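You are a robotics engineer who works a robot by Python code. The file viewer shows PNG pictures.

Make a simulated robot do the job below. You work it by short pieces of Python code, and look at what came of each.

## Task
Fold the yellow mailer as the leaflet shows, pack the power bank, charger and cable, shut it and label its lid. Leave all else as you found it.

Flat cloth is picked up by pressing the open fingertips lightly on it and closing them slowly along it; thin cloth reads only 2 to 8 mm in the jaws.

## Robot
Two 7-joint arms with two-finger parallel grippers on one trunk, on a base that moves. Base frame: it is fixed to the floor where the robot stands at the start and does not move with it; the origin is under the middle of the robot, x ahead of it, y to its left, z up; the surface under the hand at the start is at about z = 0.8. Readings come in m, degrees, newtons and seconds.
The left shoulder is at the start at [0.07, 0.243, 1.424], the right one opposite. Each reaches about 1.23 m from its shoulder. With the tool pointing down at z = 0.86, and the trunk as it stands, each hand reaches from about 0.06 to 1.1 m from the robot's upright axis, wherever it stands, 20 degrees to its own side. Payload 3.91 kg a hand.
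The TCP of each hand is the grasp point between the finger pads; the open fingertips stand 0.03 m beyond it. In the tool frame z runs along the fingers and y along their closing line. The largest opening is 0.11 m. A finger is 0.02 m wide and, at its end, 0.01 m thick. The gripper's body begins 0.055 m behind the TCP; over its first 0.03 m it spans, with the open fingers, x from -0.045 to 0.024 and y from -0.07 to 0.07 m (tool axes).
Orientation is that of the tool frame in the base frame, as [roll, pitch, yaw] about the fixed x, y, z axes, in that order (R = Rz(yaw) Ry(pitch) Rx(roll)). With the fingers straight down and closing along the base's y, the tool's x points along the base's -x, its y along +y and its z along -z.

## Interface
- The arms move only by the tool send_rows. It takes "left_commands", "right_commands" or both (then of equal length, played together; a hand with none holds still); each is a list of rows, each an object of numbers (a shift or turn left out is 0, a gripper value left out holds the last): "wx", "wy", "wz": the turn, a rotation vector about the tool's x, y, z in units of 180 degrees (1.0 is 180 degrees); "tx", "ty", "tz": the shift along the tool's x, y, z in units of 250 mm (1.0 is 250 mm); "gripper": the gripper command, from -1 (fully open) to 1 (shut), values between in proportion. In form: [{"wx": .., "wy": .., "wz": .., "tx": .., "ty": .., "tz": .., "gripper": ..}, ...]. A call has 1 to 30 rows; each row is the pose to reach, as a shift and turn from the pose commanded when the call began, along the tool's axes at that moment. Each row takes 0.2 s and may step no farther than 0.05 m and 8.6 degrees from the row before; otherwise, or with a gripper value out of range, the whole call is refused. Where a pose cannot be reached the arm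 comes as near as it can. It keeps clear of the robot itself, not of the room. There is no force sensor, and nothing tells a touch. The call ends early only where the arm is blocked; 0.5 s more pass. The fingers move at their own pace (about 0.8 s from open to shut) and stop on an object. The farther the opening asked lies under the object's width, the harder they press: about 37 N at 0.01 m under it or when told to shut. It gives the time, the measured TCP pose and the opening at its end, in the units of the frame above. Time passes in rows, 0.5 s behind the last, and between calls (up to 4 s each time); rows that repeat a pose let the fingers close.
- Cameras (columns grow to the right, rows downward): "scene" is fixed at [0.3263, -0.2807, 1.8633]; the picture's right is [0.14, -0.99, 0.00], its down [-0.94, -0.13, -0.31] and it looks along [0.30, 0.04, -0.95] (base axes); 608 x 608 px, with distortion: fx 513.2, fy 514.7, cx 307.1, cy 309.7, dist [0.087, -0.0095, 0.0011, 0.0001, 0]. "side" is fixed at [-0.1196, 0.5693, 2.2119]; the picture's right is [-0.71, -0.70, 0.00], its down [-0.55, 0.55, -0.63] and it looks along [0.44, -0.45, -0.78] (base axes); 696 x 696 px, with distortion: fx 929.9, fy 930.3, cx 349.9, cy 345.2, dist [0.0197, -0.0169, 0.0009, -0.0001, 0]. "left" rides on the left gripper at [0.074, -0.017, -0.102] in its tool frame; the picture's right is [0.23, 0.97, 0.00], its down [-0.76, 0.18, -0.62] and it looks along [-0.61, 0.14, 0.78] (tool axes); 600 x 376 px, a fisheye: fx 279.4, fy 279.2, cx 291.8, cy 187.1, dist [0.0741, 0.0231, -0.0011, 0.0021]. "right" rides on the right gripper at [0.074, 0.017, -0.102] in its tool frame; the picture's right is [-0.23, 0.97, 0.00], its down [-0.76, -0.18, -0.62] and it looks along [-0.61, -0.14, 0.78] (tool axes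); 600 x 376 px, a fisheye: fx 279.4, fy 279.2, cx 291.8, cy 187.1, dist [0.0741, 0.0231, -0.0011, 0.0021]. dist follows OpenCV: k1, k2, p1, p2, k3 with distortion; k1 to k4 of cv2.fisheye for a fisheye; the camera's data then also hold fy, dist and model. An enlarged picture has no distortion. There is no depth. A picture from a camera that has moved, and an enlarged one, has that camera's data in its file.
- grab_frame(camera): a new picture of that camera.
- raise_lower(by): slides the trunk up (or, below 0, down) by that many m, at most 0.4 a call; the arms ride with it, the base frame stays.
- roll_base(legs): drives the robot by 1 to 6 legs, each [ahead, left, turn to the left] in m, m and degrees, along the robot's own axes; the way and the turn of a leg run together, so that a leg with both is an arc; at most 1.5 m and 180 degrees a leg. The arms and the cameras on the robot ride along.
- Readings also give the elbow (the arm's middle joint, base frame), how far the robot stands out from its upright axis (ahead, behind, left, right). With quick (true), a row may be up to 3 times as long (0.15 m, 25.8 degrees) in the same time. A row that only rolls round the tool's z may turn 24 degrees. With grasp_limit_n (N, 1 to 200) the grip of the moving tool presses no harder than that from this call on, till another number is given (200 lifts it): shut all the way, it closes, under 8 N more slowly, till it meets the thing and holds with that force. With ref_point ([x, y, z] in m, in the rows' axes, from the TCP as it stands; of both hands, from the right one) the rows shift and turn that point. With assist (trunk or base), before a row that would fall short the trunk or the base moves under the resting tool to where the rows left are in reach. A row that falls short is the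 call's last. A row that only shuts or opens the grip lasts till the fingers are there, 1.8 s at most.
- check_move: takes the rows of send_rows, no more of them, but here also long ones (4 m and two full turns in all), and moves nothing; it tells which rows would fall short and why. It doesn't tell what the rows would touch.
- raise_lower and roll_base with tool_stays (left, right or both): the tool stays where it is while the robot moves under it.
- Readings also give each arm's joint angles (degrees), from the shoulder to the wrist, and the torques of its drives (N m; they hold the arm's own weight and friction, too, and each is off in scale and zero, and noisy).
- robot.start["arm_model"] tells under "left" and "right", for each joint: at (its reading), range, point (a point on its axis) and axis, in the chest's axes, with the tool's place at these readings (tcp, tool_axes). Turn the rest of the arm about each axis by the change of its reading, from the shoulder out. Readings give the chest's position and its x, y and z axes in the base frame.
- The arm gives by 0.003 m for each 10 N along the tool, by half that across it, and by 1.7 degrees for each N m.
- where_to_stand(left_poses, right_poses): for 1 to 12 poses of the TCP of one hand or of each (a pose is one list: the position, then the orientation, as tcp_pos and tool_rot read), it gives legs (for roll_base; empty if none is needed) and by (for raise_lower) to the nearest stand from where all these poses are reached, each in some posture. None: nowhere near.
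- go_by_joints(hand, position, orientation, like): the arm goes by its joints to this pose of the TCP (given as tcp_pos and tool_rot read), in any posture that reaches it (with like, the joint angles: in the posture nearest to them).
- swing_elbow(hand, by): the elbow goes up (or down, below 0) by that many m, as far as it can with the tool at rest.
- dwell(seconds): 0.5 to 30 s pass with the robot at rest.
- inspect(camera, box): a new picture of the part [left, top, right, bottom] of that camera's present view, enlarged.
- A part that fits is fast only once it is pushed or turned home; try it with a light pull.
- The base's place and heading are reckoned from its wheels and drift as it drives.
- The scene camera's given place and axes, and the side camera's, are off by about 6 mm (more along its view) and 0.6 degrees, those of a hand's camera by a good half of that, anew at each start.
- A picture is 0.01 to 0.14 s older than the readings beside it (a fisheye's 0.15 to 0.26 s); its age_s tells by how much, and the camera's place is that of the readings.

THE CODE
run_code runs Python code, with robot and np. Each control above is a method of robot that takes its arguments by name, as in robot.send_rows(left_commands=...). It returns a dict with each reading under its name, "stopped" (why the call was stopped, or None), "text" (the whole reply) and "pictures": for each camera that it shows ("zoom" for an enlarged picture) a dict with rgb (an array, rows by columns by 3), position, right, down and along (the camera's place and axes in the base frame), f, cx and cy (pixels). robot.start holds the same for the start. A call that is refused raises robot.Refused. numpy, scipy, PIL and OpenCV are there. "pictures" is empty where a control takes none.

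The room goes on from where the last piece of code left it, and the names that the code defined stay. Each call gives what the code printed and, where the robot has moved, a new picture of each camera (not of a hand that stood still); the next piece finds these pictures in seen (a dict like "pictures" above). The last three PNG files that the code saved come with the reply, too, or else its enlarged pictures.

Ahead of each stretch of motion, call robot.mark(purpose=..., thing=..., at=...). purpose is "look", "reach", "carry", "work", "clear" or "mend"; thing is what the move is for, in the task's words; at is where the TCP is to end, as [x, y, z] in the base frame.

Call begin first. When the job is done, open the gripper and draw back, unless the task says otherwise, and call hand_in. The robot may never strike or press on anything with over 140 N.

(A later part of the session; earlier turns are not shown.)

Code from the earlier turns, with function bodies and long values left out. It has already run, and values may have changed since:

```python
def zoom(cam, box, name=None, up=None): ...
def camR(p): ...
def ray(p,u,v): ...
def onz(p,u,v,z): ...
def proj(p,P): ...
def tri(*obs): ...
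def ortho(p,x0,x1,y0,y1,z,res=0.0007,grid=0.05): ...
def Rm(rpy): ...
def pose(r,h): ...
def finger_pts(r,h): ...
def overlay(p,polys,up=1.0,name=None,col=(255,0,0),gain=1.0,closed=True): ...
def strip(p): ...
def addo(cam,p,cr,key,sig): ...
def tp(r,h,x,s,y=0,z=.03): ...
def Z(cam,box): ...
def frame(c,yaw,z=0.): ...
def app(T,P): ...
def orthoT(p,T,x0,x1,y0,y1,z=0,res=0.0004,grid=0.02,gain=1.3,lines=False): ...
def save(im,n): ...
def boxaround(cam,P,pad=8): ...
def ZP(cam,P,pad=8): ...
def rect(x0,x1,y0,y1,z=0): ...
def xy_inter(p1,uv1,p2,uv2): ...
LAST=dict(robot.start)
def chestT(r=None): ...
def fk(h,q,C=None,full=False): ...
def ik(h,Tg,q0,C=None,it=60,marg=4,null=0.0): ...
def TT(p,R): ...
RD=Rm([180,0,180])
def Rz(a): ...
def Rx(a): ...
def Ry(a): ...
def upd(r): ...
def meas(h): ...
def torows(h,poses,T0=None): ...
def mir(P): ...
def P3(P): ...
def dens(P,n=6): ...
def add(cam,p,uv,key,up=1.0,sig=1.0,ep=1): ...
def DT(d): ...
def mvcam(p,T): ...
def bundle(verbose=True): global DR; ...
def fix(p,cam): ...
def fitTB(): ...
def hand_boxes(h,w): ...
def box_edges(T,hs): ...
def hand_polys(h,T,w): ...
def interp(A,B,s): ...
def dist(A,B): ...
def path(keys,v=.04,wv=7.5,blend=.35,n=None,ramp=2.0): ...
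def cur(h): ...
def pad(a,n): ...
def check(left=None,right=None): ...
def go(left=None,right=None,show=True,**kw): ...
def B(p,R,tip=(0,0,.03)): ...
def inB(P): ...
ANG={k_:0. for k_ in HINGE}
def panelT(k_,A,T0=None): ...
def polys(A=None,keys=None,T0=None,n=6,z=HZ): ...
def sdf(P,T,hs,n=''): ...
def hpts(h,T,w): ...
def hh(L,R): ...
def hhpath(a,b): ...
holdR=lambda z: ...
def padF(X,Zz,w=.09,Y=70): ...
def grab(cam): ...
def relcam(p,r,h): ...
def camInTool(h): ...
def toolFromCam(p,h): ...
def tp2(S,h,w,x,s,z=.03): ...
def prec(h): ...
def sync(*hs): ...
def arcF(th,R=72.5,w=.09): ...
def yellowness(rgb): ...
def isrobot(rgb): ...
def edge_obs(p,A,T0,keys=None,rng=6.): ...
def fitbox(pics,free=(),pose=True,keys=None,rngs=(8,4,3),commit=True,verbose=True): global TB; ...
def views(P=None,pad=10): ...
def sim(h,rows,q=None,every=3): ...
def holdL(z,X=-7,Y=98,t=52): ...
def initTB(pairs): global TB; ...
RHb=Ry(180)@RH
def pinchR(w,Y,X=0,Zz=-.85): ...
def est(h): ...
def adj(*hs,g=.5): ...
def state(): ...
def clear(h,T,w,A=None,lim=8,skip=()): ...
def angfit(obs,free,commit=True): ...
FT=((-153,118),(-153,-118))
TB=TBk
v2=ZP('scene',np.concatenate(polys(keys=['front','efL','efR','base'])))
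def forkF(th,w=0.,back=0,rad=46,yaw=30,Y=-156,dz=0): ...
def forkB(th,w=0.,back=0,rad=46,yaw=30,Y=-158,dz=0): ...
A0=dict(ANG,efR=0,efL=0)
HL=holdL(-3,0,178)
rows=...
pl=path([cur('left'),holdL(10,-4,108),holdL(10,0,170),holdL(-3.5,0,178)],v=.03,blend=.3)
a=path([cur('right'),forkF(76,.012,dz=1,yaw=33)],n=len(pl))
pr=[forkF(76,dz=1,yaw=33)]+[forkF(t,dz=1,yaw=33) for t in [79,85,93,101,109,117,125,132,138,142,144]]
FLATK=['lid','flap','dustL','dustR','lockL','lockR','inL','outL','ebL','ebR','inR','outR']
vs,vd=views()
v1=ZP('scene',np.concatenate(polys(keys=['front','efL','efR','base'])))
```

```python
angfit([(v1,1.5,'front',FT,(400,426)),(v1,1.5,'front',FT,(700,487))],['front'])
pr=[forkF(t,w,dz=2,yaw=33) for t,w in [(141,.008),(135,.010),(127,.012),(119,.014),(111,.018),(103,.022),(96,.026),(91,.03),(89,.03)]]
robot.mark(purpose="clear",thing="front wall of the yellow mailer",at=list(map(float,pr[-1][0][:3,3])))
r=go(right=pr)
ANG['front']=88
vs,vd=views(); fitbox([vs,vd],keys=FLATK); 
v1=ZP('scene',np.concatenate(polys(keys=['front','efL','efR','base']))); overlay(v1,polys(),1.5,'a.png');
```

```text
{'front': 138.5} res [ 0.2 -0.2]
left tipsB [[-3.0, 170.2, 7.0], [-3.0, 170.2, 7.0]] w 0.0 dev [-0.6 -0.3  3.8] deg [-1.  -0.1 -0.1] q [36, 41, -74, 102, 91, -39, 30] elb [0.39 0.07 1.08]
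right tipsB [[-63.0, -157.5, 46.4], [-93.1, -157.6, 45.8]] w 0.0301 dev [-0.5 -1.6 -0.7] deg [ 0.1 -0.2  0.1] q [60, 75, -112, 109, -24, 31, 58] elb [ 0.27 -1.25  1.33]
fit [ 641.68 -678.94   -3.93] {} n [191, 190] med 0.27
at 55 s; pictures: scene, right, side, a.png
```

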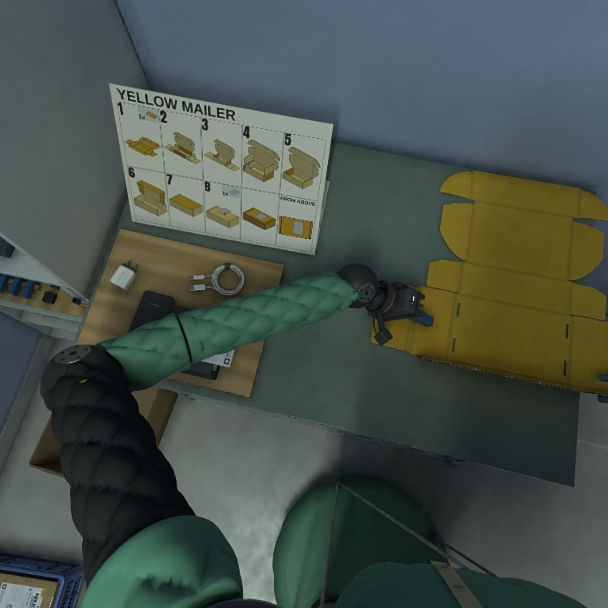

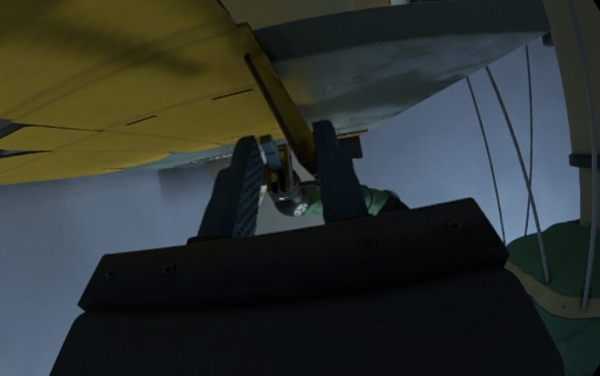

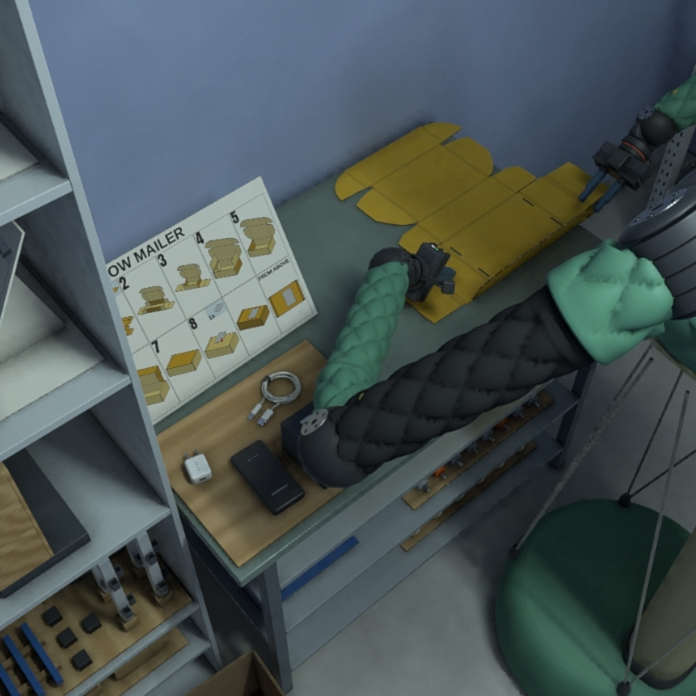

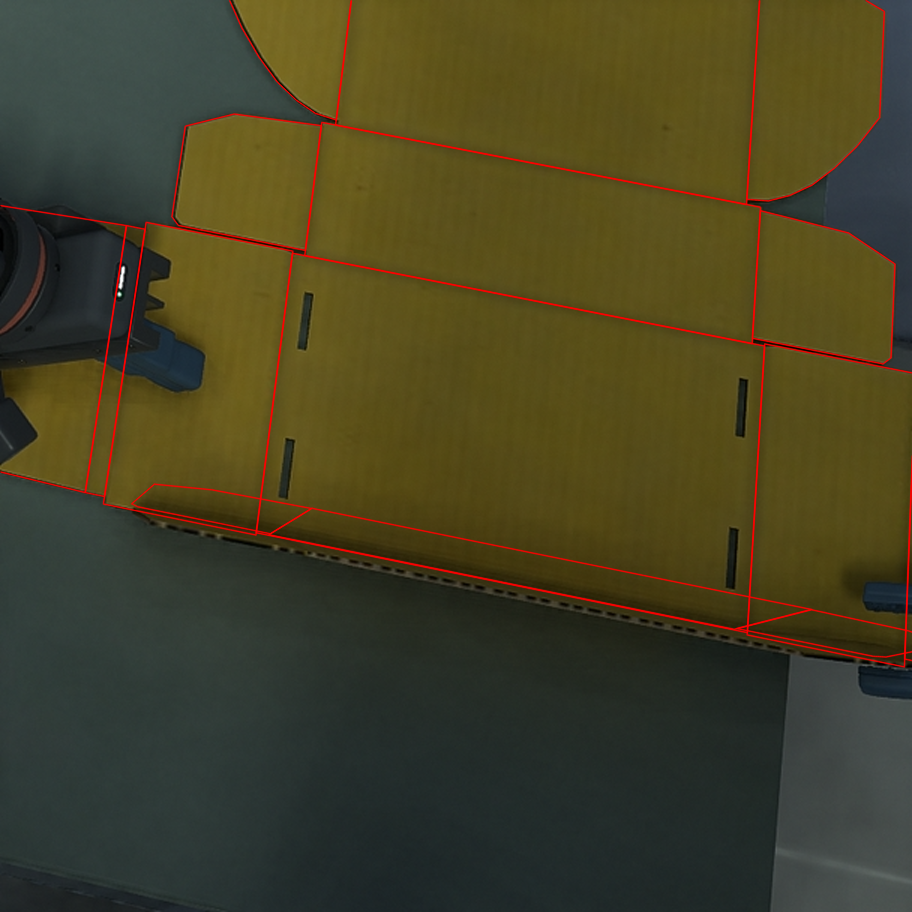

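```python
ANG['front']=70
angfit([(v1,1.5,'front',FT,(400,573)),(v1,1.5,'front',FT,(700,634)),(v1,1.5,'efL',(-137,190),(152,523)),(v1,1.5,'efR',((-152.5,-118),(-149.5,-165)),(850,660))],['front','efL','efR'])
print(clear('right',*cur('right'),lim=10))
overlay(Z('right',[200,0,400,200]),polys(n=12,keys=['front','efR','outR']),1.5,'a.png',gain=2.0);
overlay(ZP('side',np.concatenate(polys(keys=['efR']))),polys(),1.2,'b.png');
```

```text
{'front': 71.8, 'efL': -1.2, 'efR': 5.1} res [ 0.1  0.  -3.3 -0.6 -0. ]
['efR/fin+1 -0.1']
at 55 s; pictures: a.png, b.png
```

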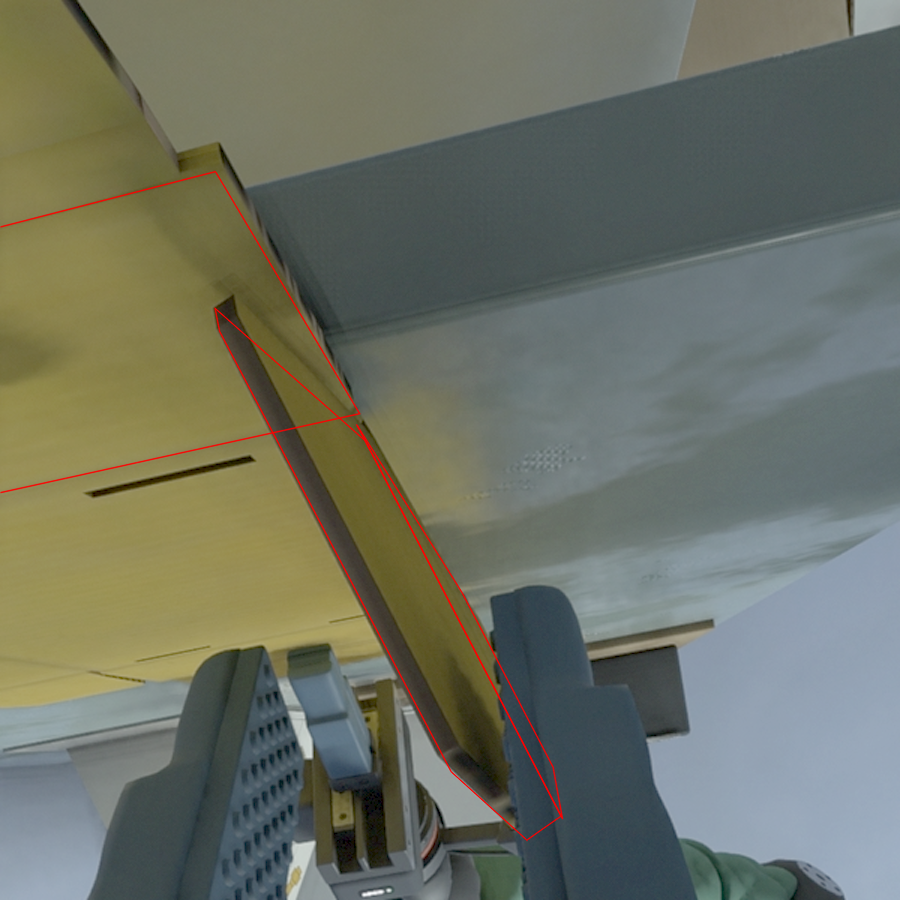

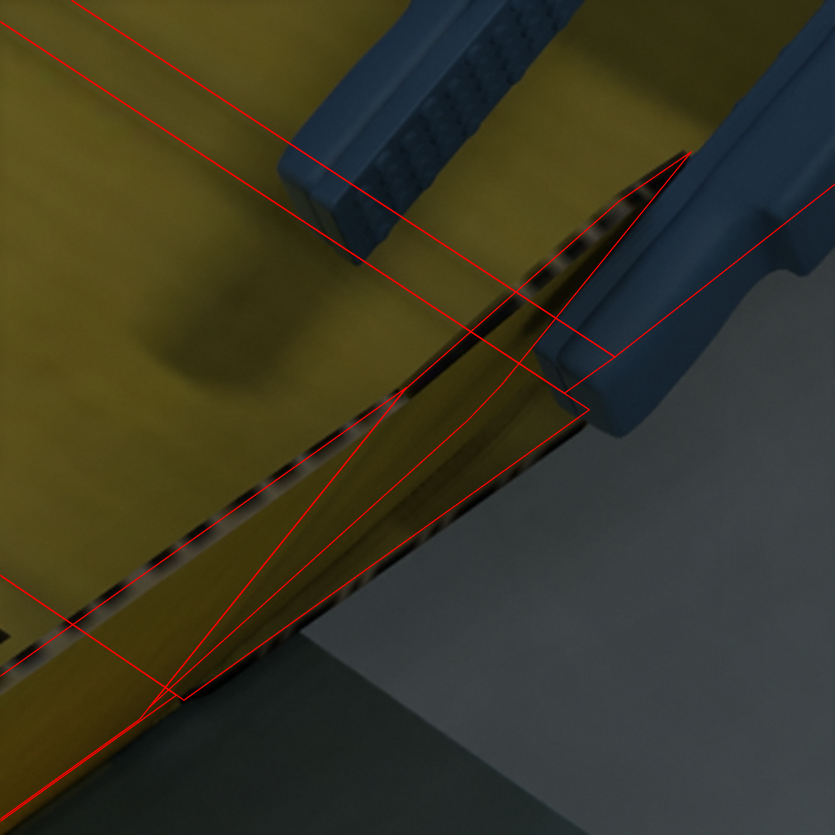

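```python
adj('right')
def pressW(th,side=-1,r=62,Y=20,off=0,tilt=30,R=None):
    "closed fingertips on the outer face of the front (side -1) or back (+1) wall"
    t=np.radians(th); d=1.25+off
    return (B([side*(76.8+r*np.cos(t)+d*np.sin(t)),Y,-1.25+r*np.sin(t)-d*np.cos(t)],Rx(-tilt)@RD,(side*.0095,.007,.03)),0.)
pr=[forkF(84,.012,dz=2,yaw=33),forkF(82,.004,dz=2,yaw=33),forkF(82,dz=2,yaw=33),forkF(82,dz=2,yaw=33)]+[forkF(t,dz=2,yaw=33) for t in [87,95,103,111,119,127,133,137]]
pl=[cur('left')]*7+path([cur('left'),(B([10,170,70],Rx(-45)@RD),0.),pressW(133,off=40,Y=50),pressW(133,off=1)],v=.035)
A0=dict(ANG,efL=0,efR=0)
for i,x in enumerate(pl): 
    th=([82,82,82,82,87,95,103,111,119,127,133,137]+[137]*20)[i]-4; print(i,th,clear('left',*x,dict(A0,front=th),8))
check(pl,pr)
```

```text
0 78 ['outL/tip+1 -3.6', 'topL/fin+1 7.1']
1 78 ['outL/tip+1 -3.6', 'topL/fin+1 7.1']
2 78 ['outL/tip+1 -3.6', 'topL/fin+1 7.1']
3 78 ['outL/tip+1 -3.6', 'topL/fin+1 7.1']
4 83 ['outL/tip+1 -3.6', 'topL/fin+1 7.1']
5 91 ['outL/tip+1 -3.6', 'topL/fin+1 7.1']
6 99 ['outL/tip+1 -3.6', 'topL/fin+1 7.1']
7 107 ['outL/tip+1 2.5']
8 115 []
9 123 []
10 129 []
11 133 []
12 133 []
13 133 []
14 133 []
15 133 ['front/tip+1 6.2']
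16 133 ['front/tip+1 0.2']
check: every row is in reach
at 55 s; pictures: scene, side
```

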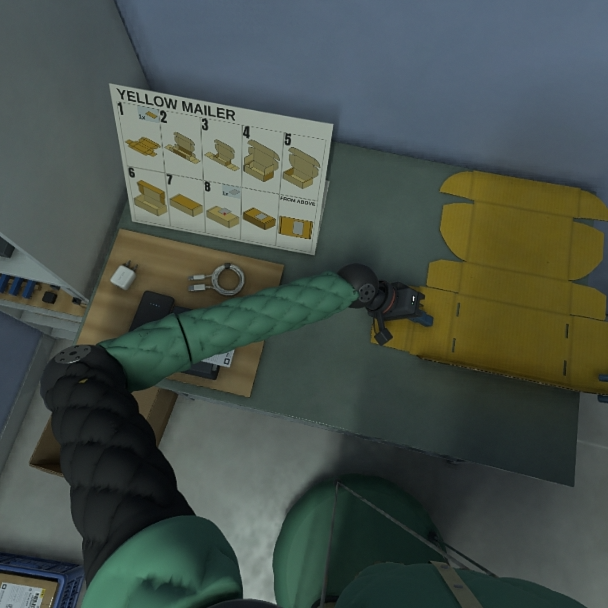

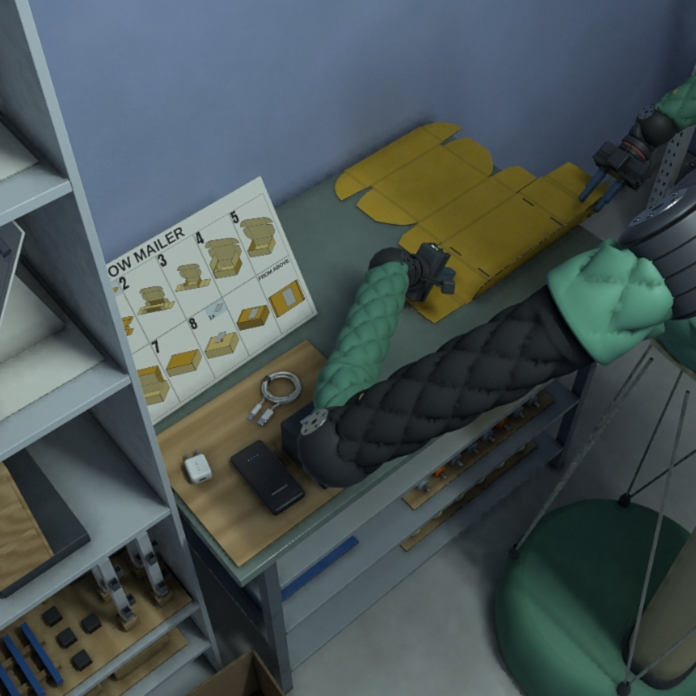

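```python
robot.mark(purpose="work",thing="front wall of the yellow mailer",at=list(map(float,pl[-1][0][:3,3])))
r=go(pl,pr)
ANG.update(front=133,efL=0,efR=0)
vs,vd=views(); fitbox([vs,vd],keys=FLATK); 
v1=ZP('scene',np.concatenate(polys(keys=['front','efL','efR','base']))); overlay(v1,polys(),1.5,'a.png');
```

```text
left tipsB [[-46.6, 13.9, 48.7], [-46.6, 13.9, 48.7]] w 0.0 dev [-0.8  0.2 -0.5] deg [-0.5  0.2  0.1] q [45, 25, -83, 108, 55, -60, 75] elb [ 0.49 -0.06  1.07]
right tipsB [[-41.6, -155.3, 32.8], [-43.3, -155.3, 34.6]] w 0.0024 dev [0.6 0.7 1.8] deg [-0.3 -0.4  0. ] q [69, 62, -121, 92, -19, 61, 97] elb [ 0.38 -1.2   1.31]
fit [ 641.96 -676.8    -3.7 ] {} n [201, 172] med 0.22
at 60 s; pictures: scene, right, left, side, a.png
```

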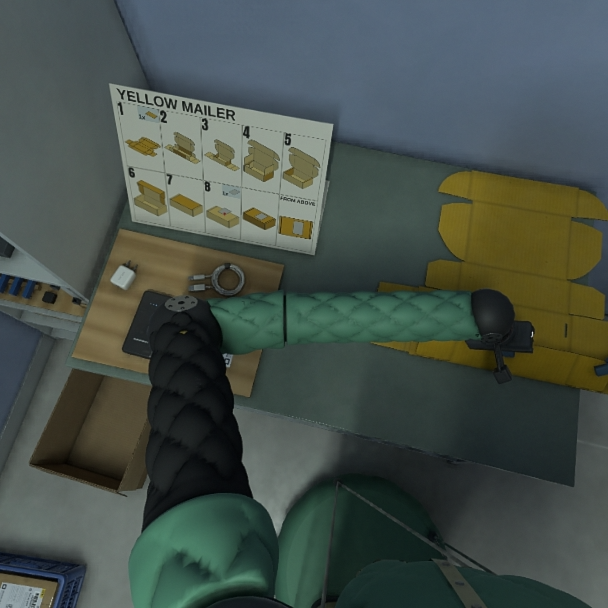

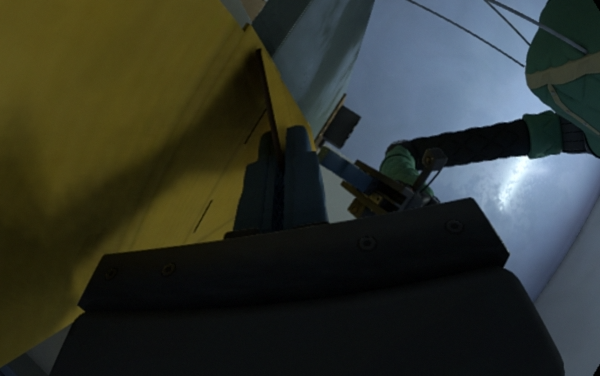

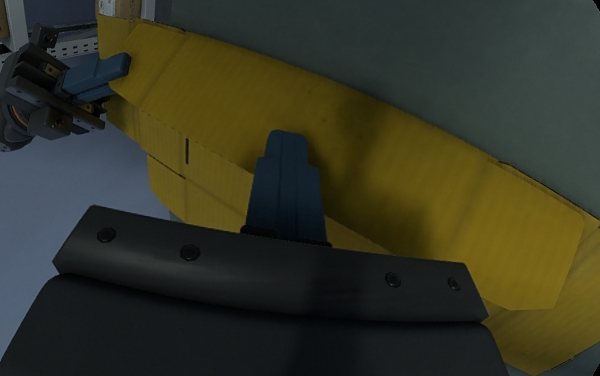

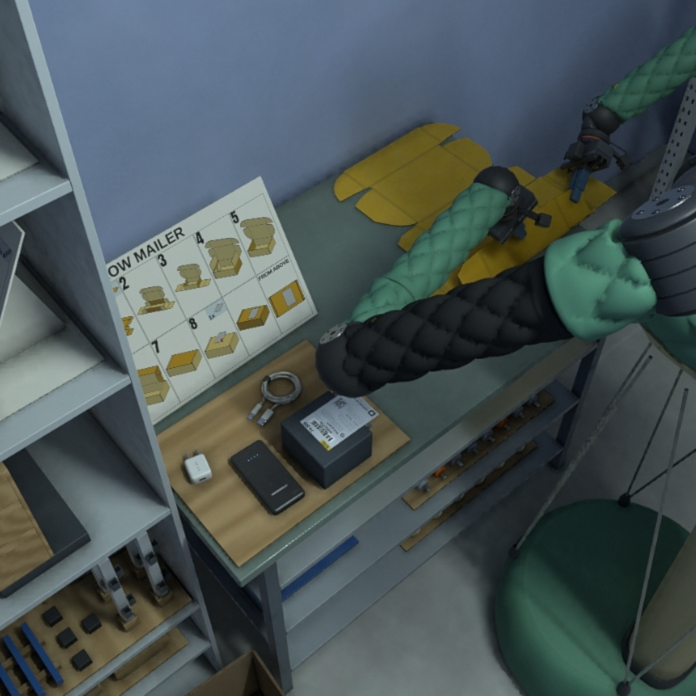

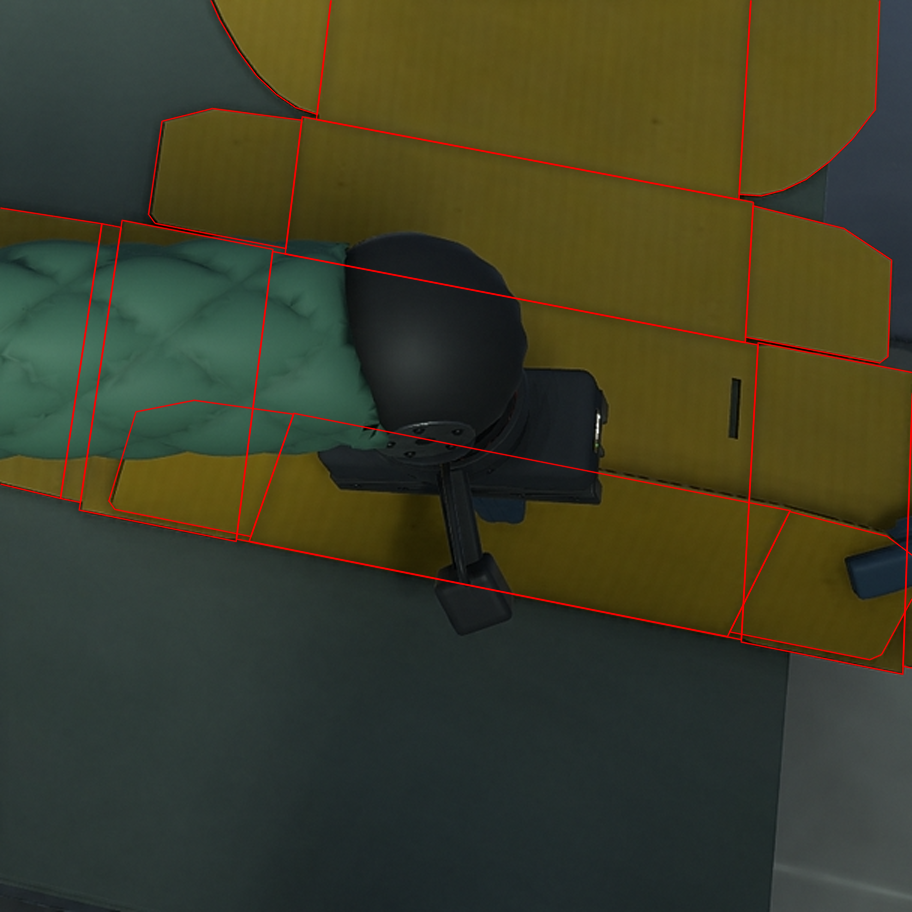

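```python
pl=[pressW(t) for t in [135,138,141,143,144,145,146,149,154,160,164,166]]
pr=[forkF(138,0.003,dz=2,yaw=33),forkF(140,.010,dz=1,yaw=33),forkF(141,.014,dz=1,yaw=33),forkF(141,.014,5,dz=1,yaw=33),forkF(141,.014,25,dz=1,yaw=33),forkF(140,.014,48,dz=2,yaw=33)]
pr+=path([pr[-1],(B([-10,-225,70],forkF(100,yaw=25)[0][:3,:3]@np.eye(3) if False else Ry(105)@Rz(-28)@RHb),.02)],n=6,ramp=1)
print([clear('right',*x,dict(ANG,front=t),3) for x,t in zip(pr,[135,138,141,143,144,145,146,149,154,160,164,166])])
r=go(pl,pr)
print(LAST['left_joint torques'])
ANG.update(front=165)
vs,vd=views(); fitbox([vs,vd],keys=FLATK); 
v1=ZP('scene',np.concatenate(polys(keys=['front','efL','efR','base']))); overlay(v1,polys(),1.5,'a.png'); overlay(grab('left'),polys(n=12),2,'b.png',gain=1.4);
```

```text
[['efR/fin+1 -1.8'], ['efR/fin+1 2.1'], [], ['efR/tip-1 2.6'], ['efR/tip-1 1.4'], [], [], [], [], [], [], []]
left tipsB [[-28.4, 13.0, 34.3], [-28.4, 13.0, 34.3]] w 0.0 dev [-1.9 -0.3 15.5] deg [-1.3 -0.1 -0.4] q [45, 24, -83, 105, 56, -58, 71] elb [ 0.49 -0.06  1.07]
right tipsB [[-0.2, -225.4, 68.0], [-20.2, -225.4, 73.5]] w 0.0207 dev [-0.2 -0.4  0.7] deg [ 0.   0.2 -0. ] q [66, 72, -113, 94, -18, 53, 70] elb [ 0.31 -1.24  1.33]
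[21.0, 11.6, 4.77, -7.48, -1.85, -3.21, -0.02]
fit [ 649.95 -676.31   -3.57] {} n [203, 190] med 0.25
at 66 s; pictures: scene, right, left, side, a.png, b.png
```

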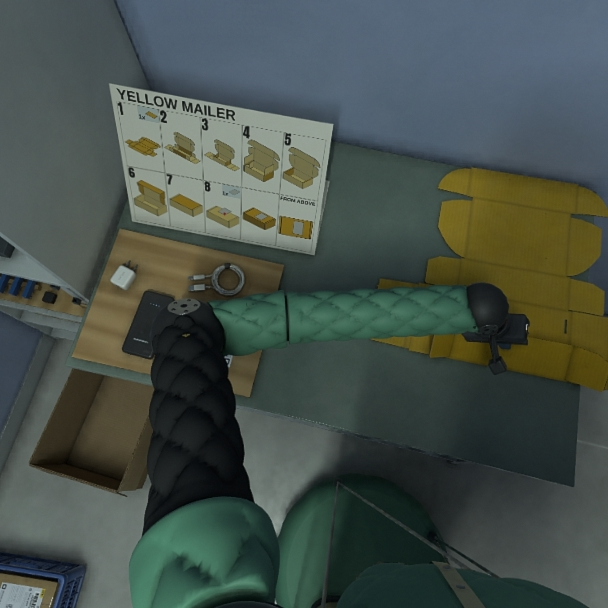

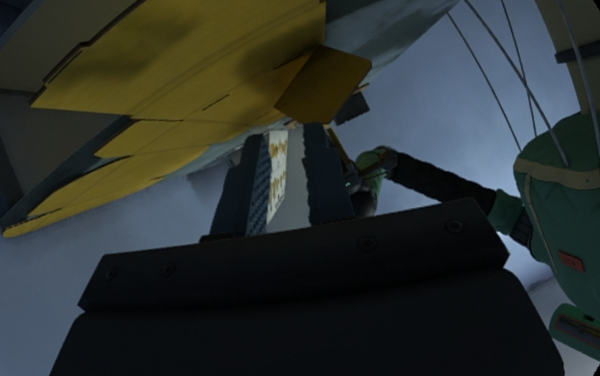

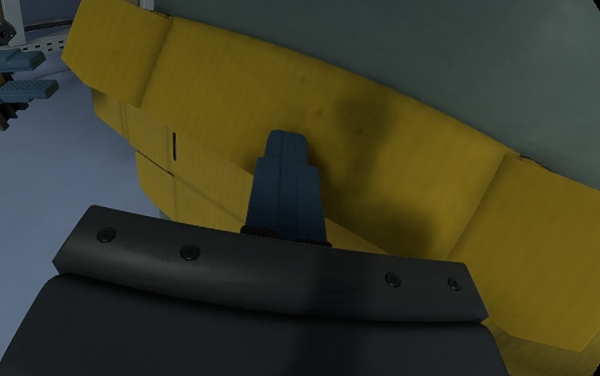

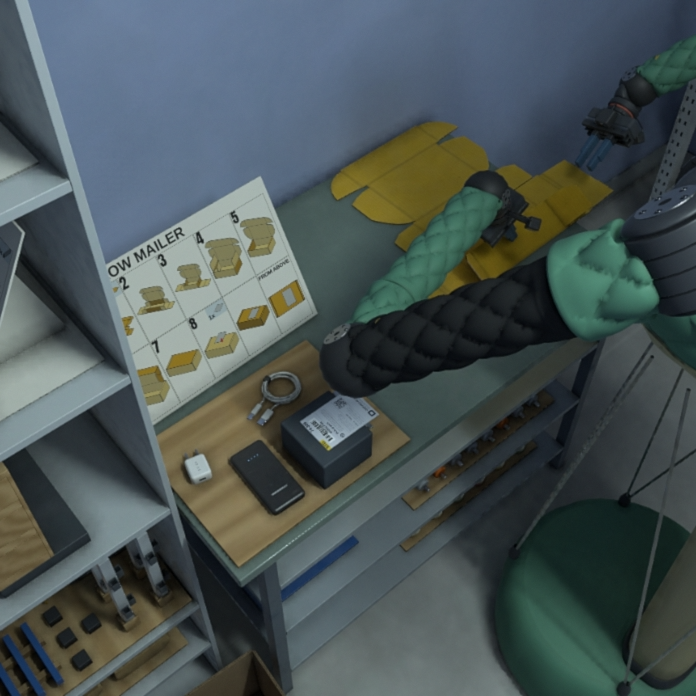

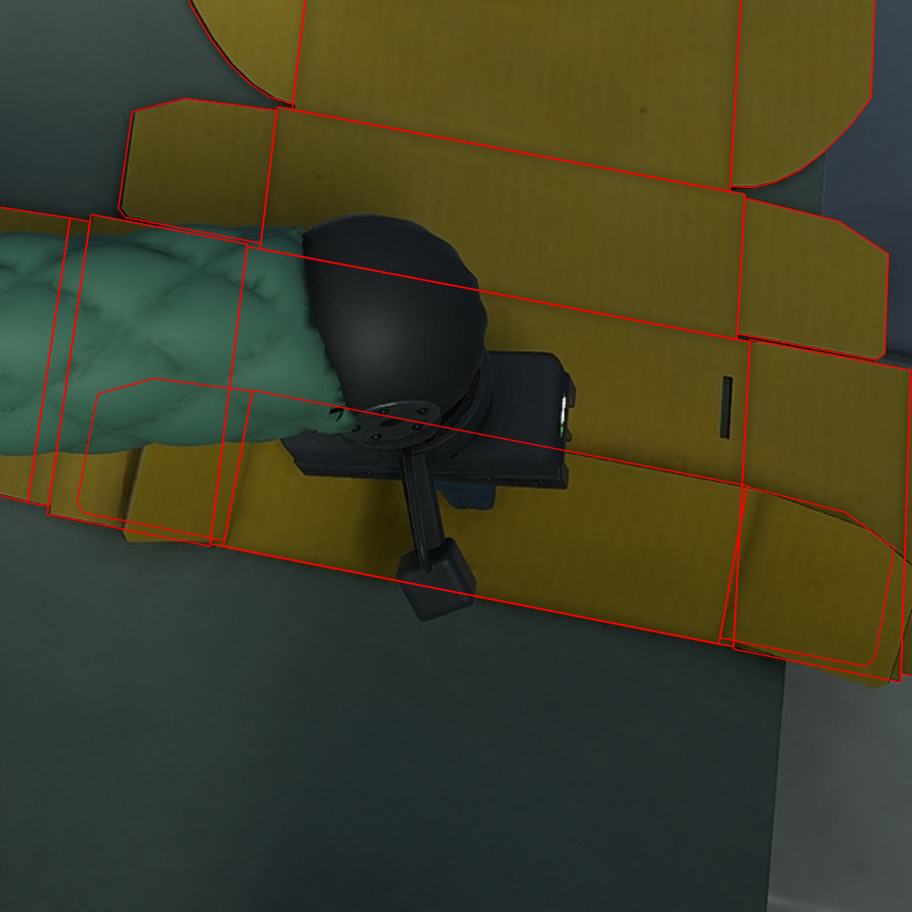

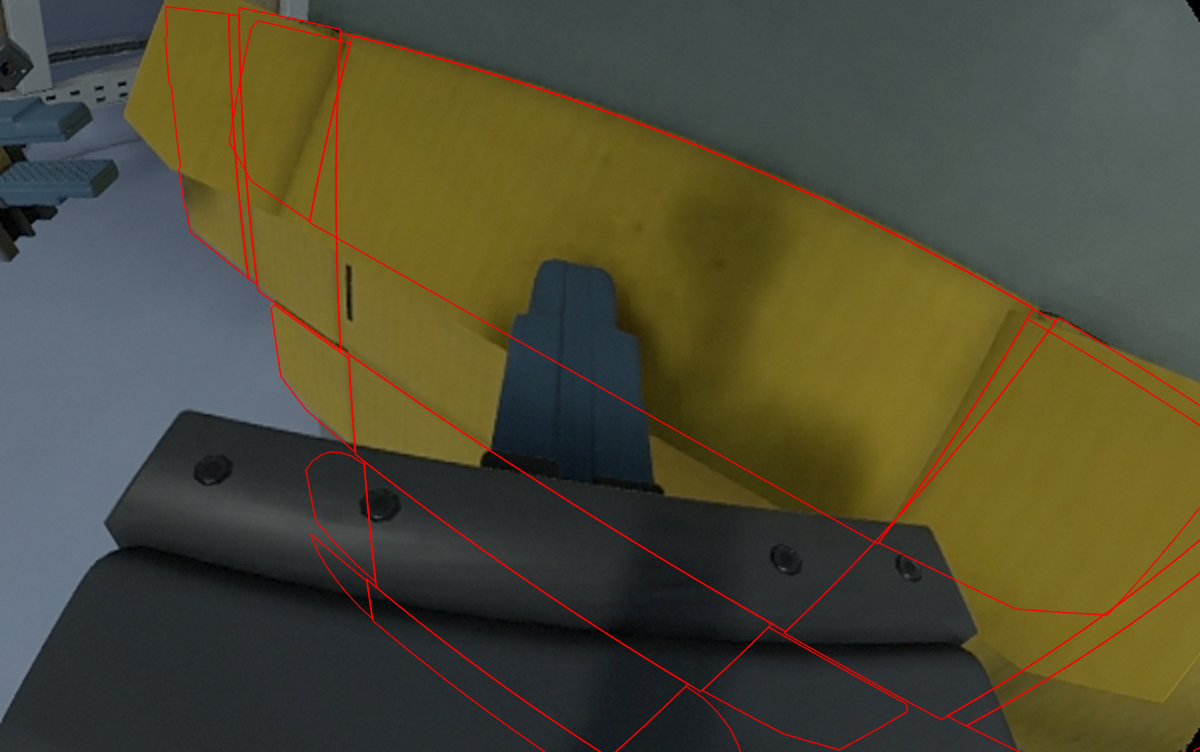

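```python
robot.mark(purpose="work",thing="front wall of the yellow mailer",at=list(map(float,pressW(150,r=58)[0][:3,3])))
a=cur('left'); T=a[0].copy(); T[2,3]+=.006; T2=a[0].copy(); T2[2,3]+=.012
r=go([(T,0.),(T2,0.)])
upd(robot.dwell(seconds=5))
v0=grab('left')
pl=[pressW(t,r=58) for t in [145,136,125,113,101]]+[(B([-92,20,63],Rx(-30)@RD,(-.0095,.007,.03)),0.),(B([-102,22,74],Rx(-30)@RD,(-.0095,.007,.03)),0.),(B([-106,28,88],Rx(-30)@RD,(-.0095,.007,.03)),0.),(B([-104,36,98],Rx(-30)@RD,(-.0095,.007,.03)),0.)]
robot.mark(purpose="clear",thing="front wall of the yellow mailer",at=list(map(float,pl[-1][0][:3,3])))
r=go(pl)
ANG.update(front=75)
vs,vd=views(); fitbox([vs,vd],keys=FLATK); 
v1=ZP('scene',np.concatenate(polys(keys=['front','efL','efR','base']))); overlay(v1,polys(),1.5,'a.png'); overlay(grab('right'),polys(n=12),2,'b.png',gain=1.8);
```

```text
left tipsB [[-34.8, 13.4, 32.9], [-34.8, 13.4, 32.9]] w 0.0 dev [-0.4  0.5  2.3] deg [-0.4  0.  -0. ] q [45, 24, -83, 105, 56, -59, 73] elb [ 0.49 -0.06  1.07]
right tipsB [[-7.7, -226.5, 68.5], [-27.7, -226.5, 73.9]] w 0.0207 dev [ 0.8 -0.5  1.2] deg [0.1 0.2 0. ] q [66, 72, -113, 95, -19, 53, 71] elb [ 0.3  -1.24  1.33]
left tipsB [[-114.7, 30.4, 102.0], [-114.7, 30.4, 102.0]] w 0.0 dev [-1.1  0.5  0.5] deg [-0.2  0.2 -0.1] q [45, 28, -83, 120, 52, -65, 82] elb [ 0.48 -0.02  1.08]
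right tipsB [[-8.0, -225.5, 67.5], [-28.0, -225.5, 72.9]] w 0.0207 dev [0.5 0.4 0.2] deg [0.1 0.3 0.1] q [66, 72, -113, 95, -19, 53, 71] elb [ 0.3  -1.24  1.33]
fit [ 652.94 -674.78   -3.84] {} n [193, 183] med 0.23
at 74 s; pictures: scene, left, side, a.png, b.png
```

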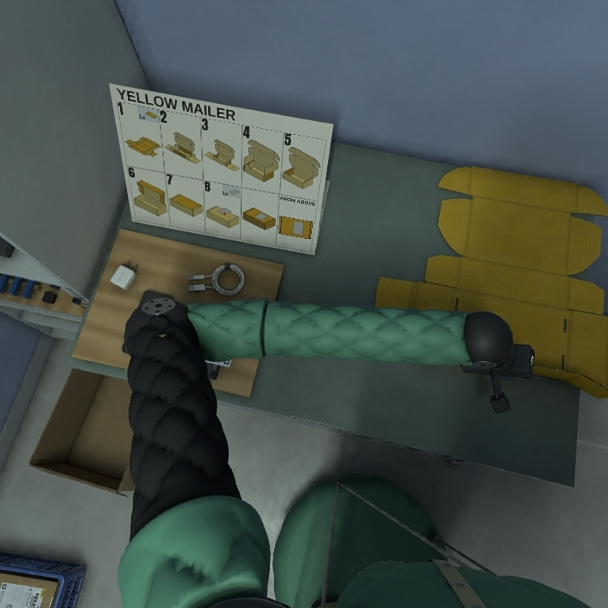

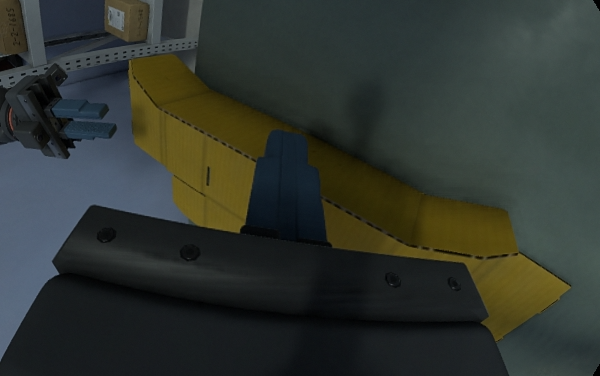

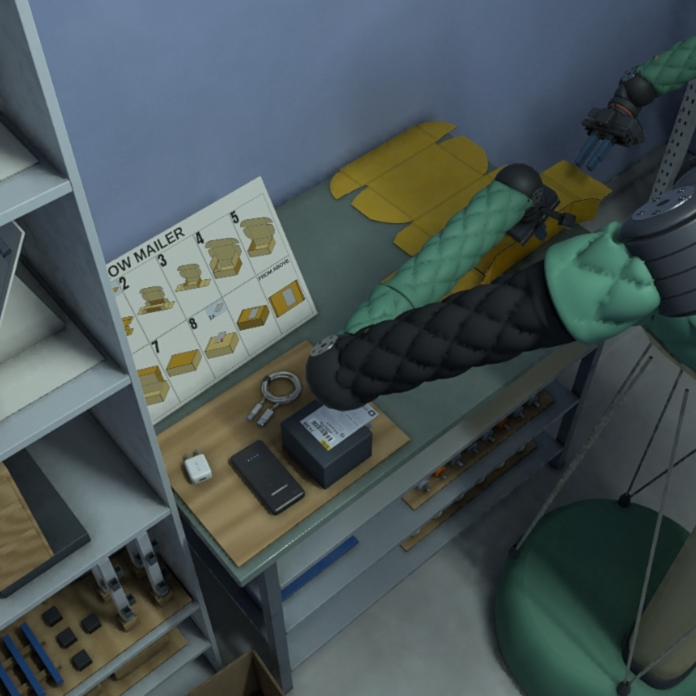

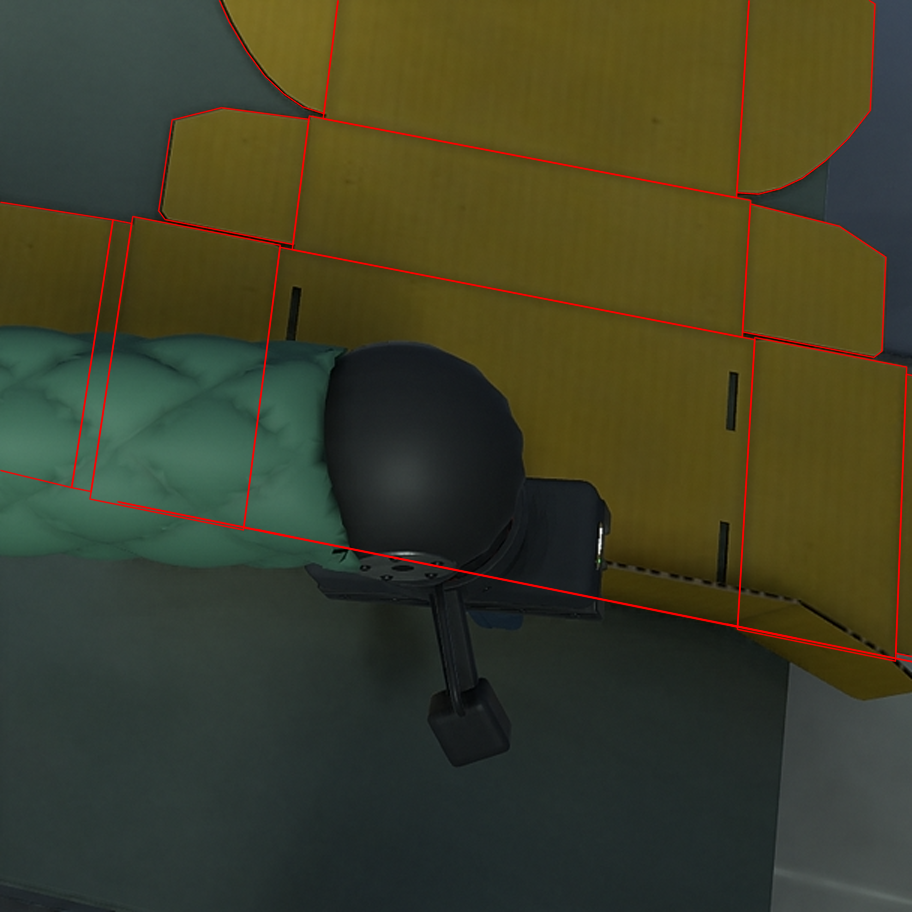

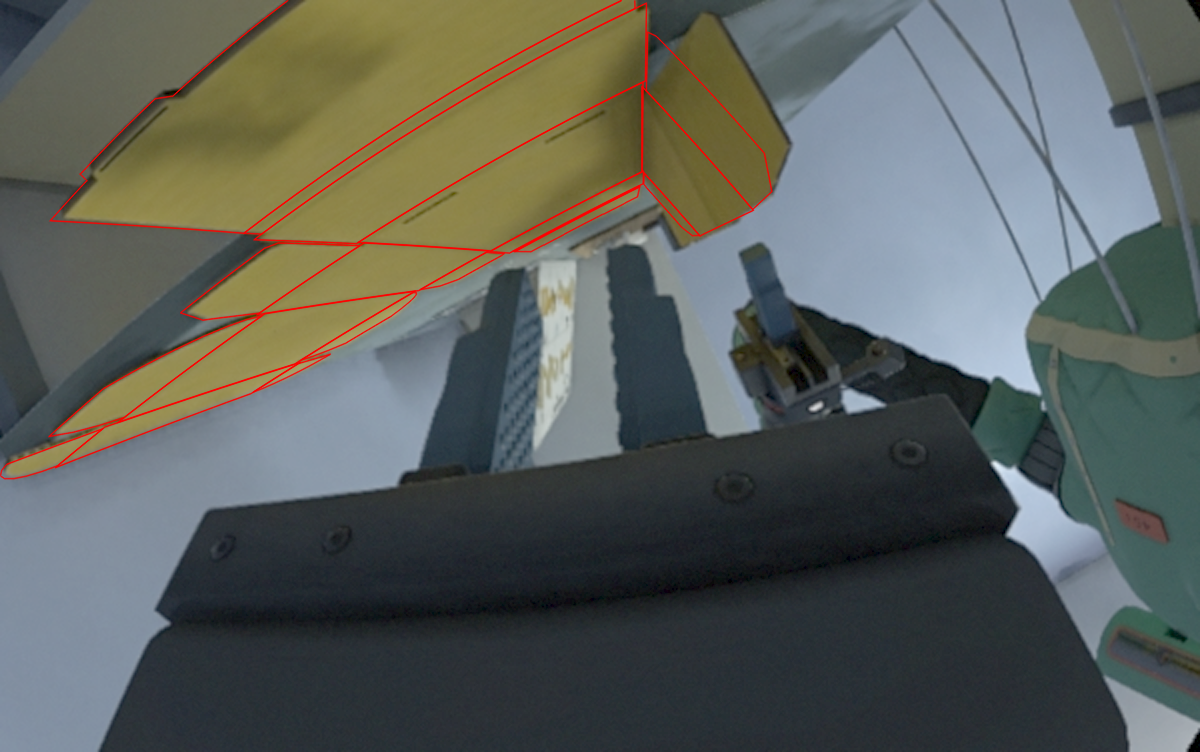

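```python
ANG.update(front=90,efL=-25,efR=-25); pL=grab('left'); pR=grab('right')
angfit([(v1,1.5,'front',FT,(650,572)),(v1,1.5,'front',(-153,-118),(798,601)),(v1,1.5,'efR',((-152.5,-118),(-149.5,-165)),(860,638)),(pR,2,'efR',(-137,-190),(790,143)),(pL,1,'efL',(-137,190),(519,253)),(pL,1,'front',(-153,118),(410,245))],['front','efL','efR'])
overlay(pL,polys(n=12),2,'a.png',gain=1.4)
TBk=TB.copy(); TB=frame([.64995,-.67631],-3.57,.8025)
overlay(v0,polys(dict(ANG,front=149,efL=-32,efR=-32),n=12),2,'b.png',gain=1.4); TB=TBk
```

```text
{'front': 87.9, 'efL': -21.9, 'efR': -19.5} res [-0.3  2.1  1.1  0.1  0.5  0.8  2.1  0.9  1.8  3. ]
at 74 s; pictures: a.png, b.png
```

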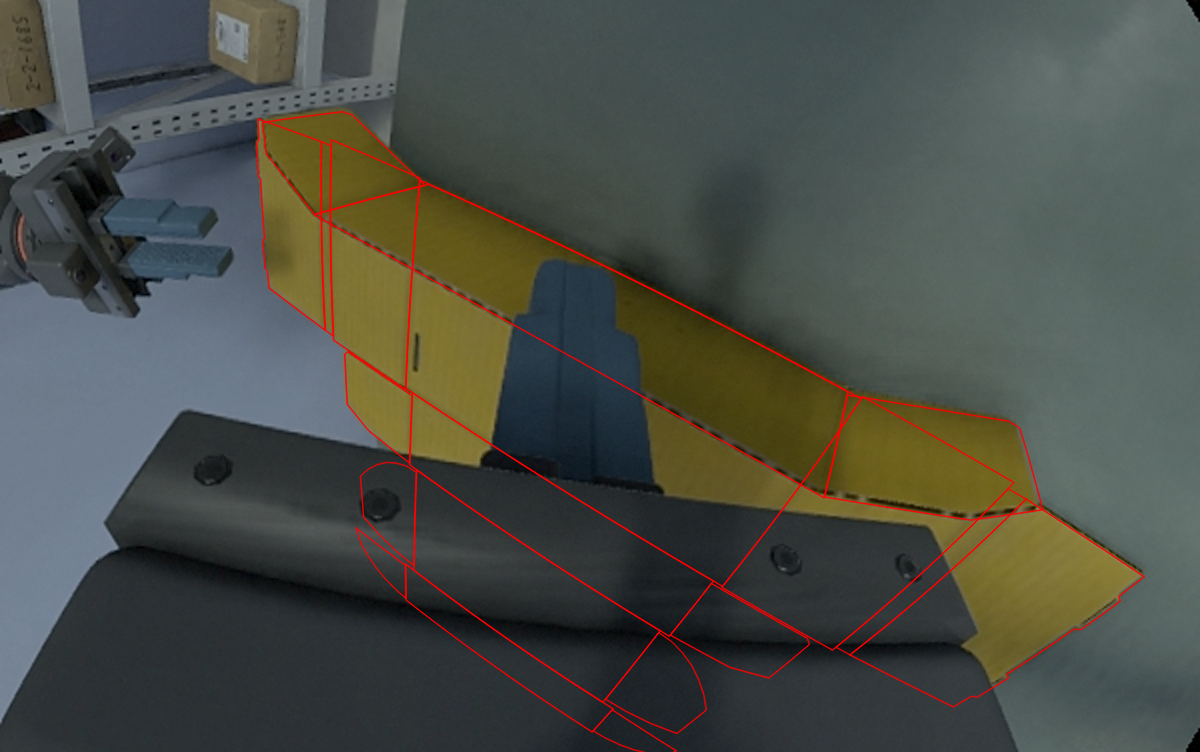

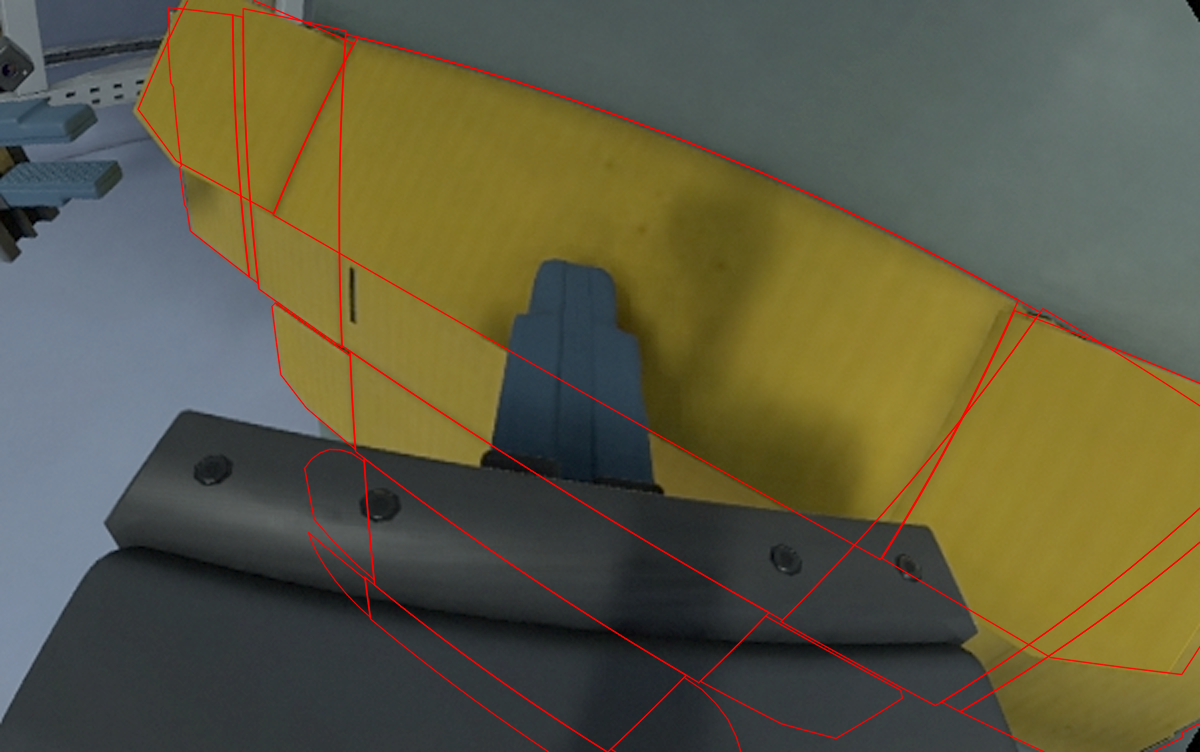

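```python
pa=Z('left',[380,150,580,350]); t0=LAST['clock']
upd(robot.dwell(seconds=6))
pb=Z('left',[380,150,580,350]); print(t0,LAST['clock'])
save(np.concatenate([overlay(pa,polys(n=12),1,gain=1.4),overlay(pb,polys(n=12),1,gain=1.4)],1),'a.png')
```

```text
74.2 80.2
at 80 s; pictures: scene, side, a.png
```

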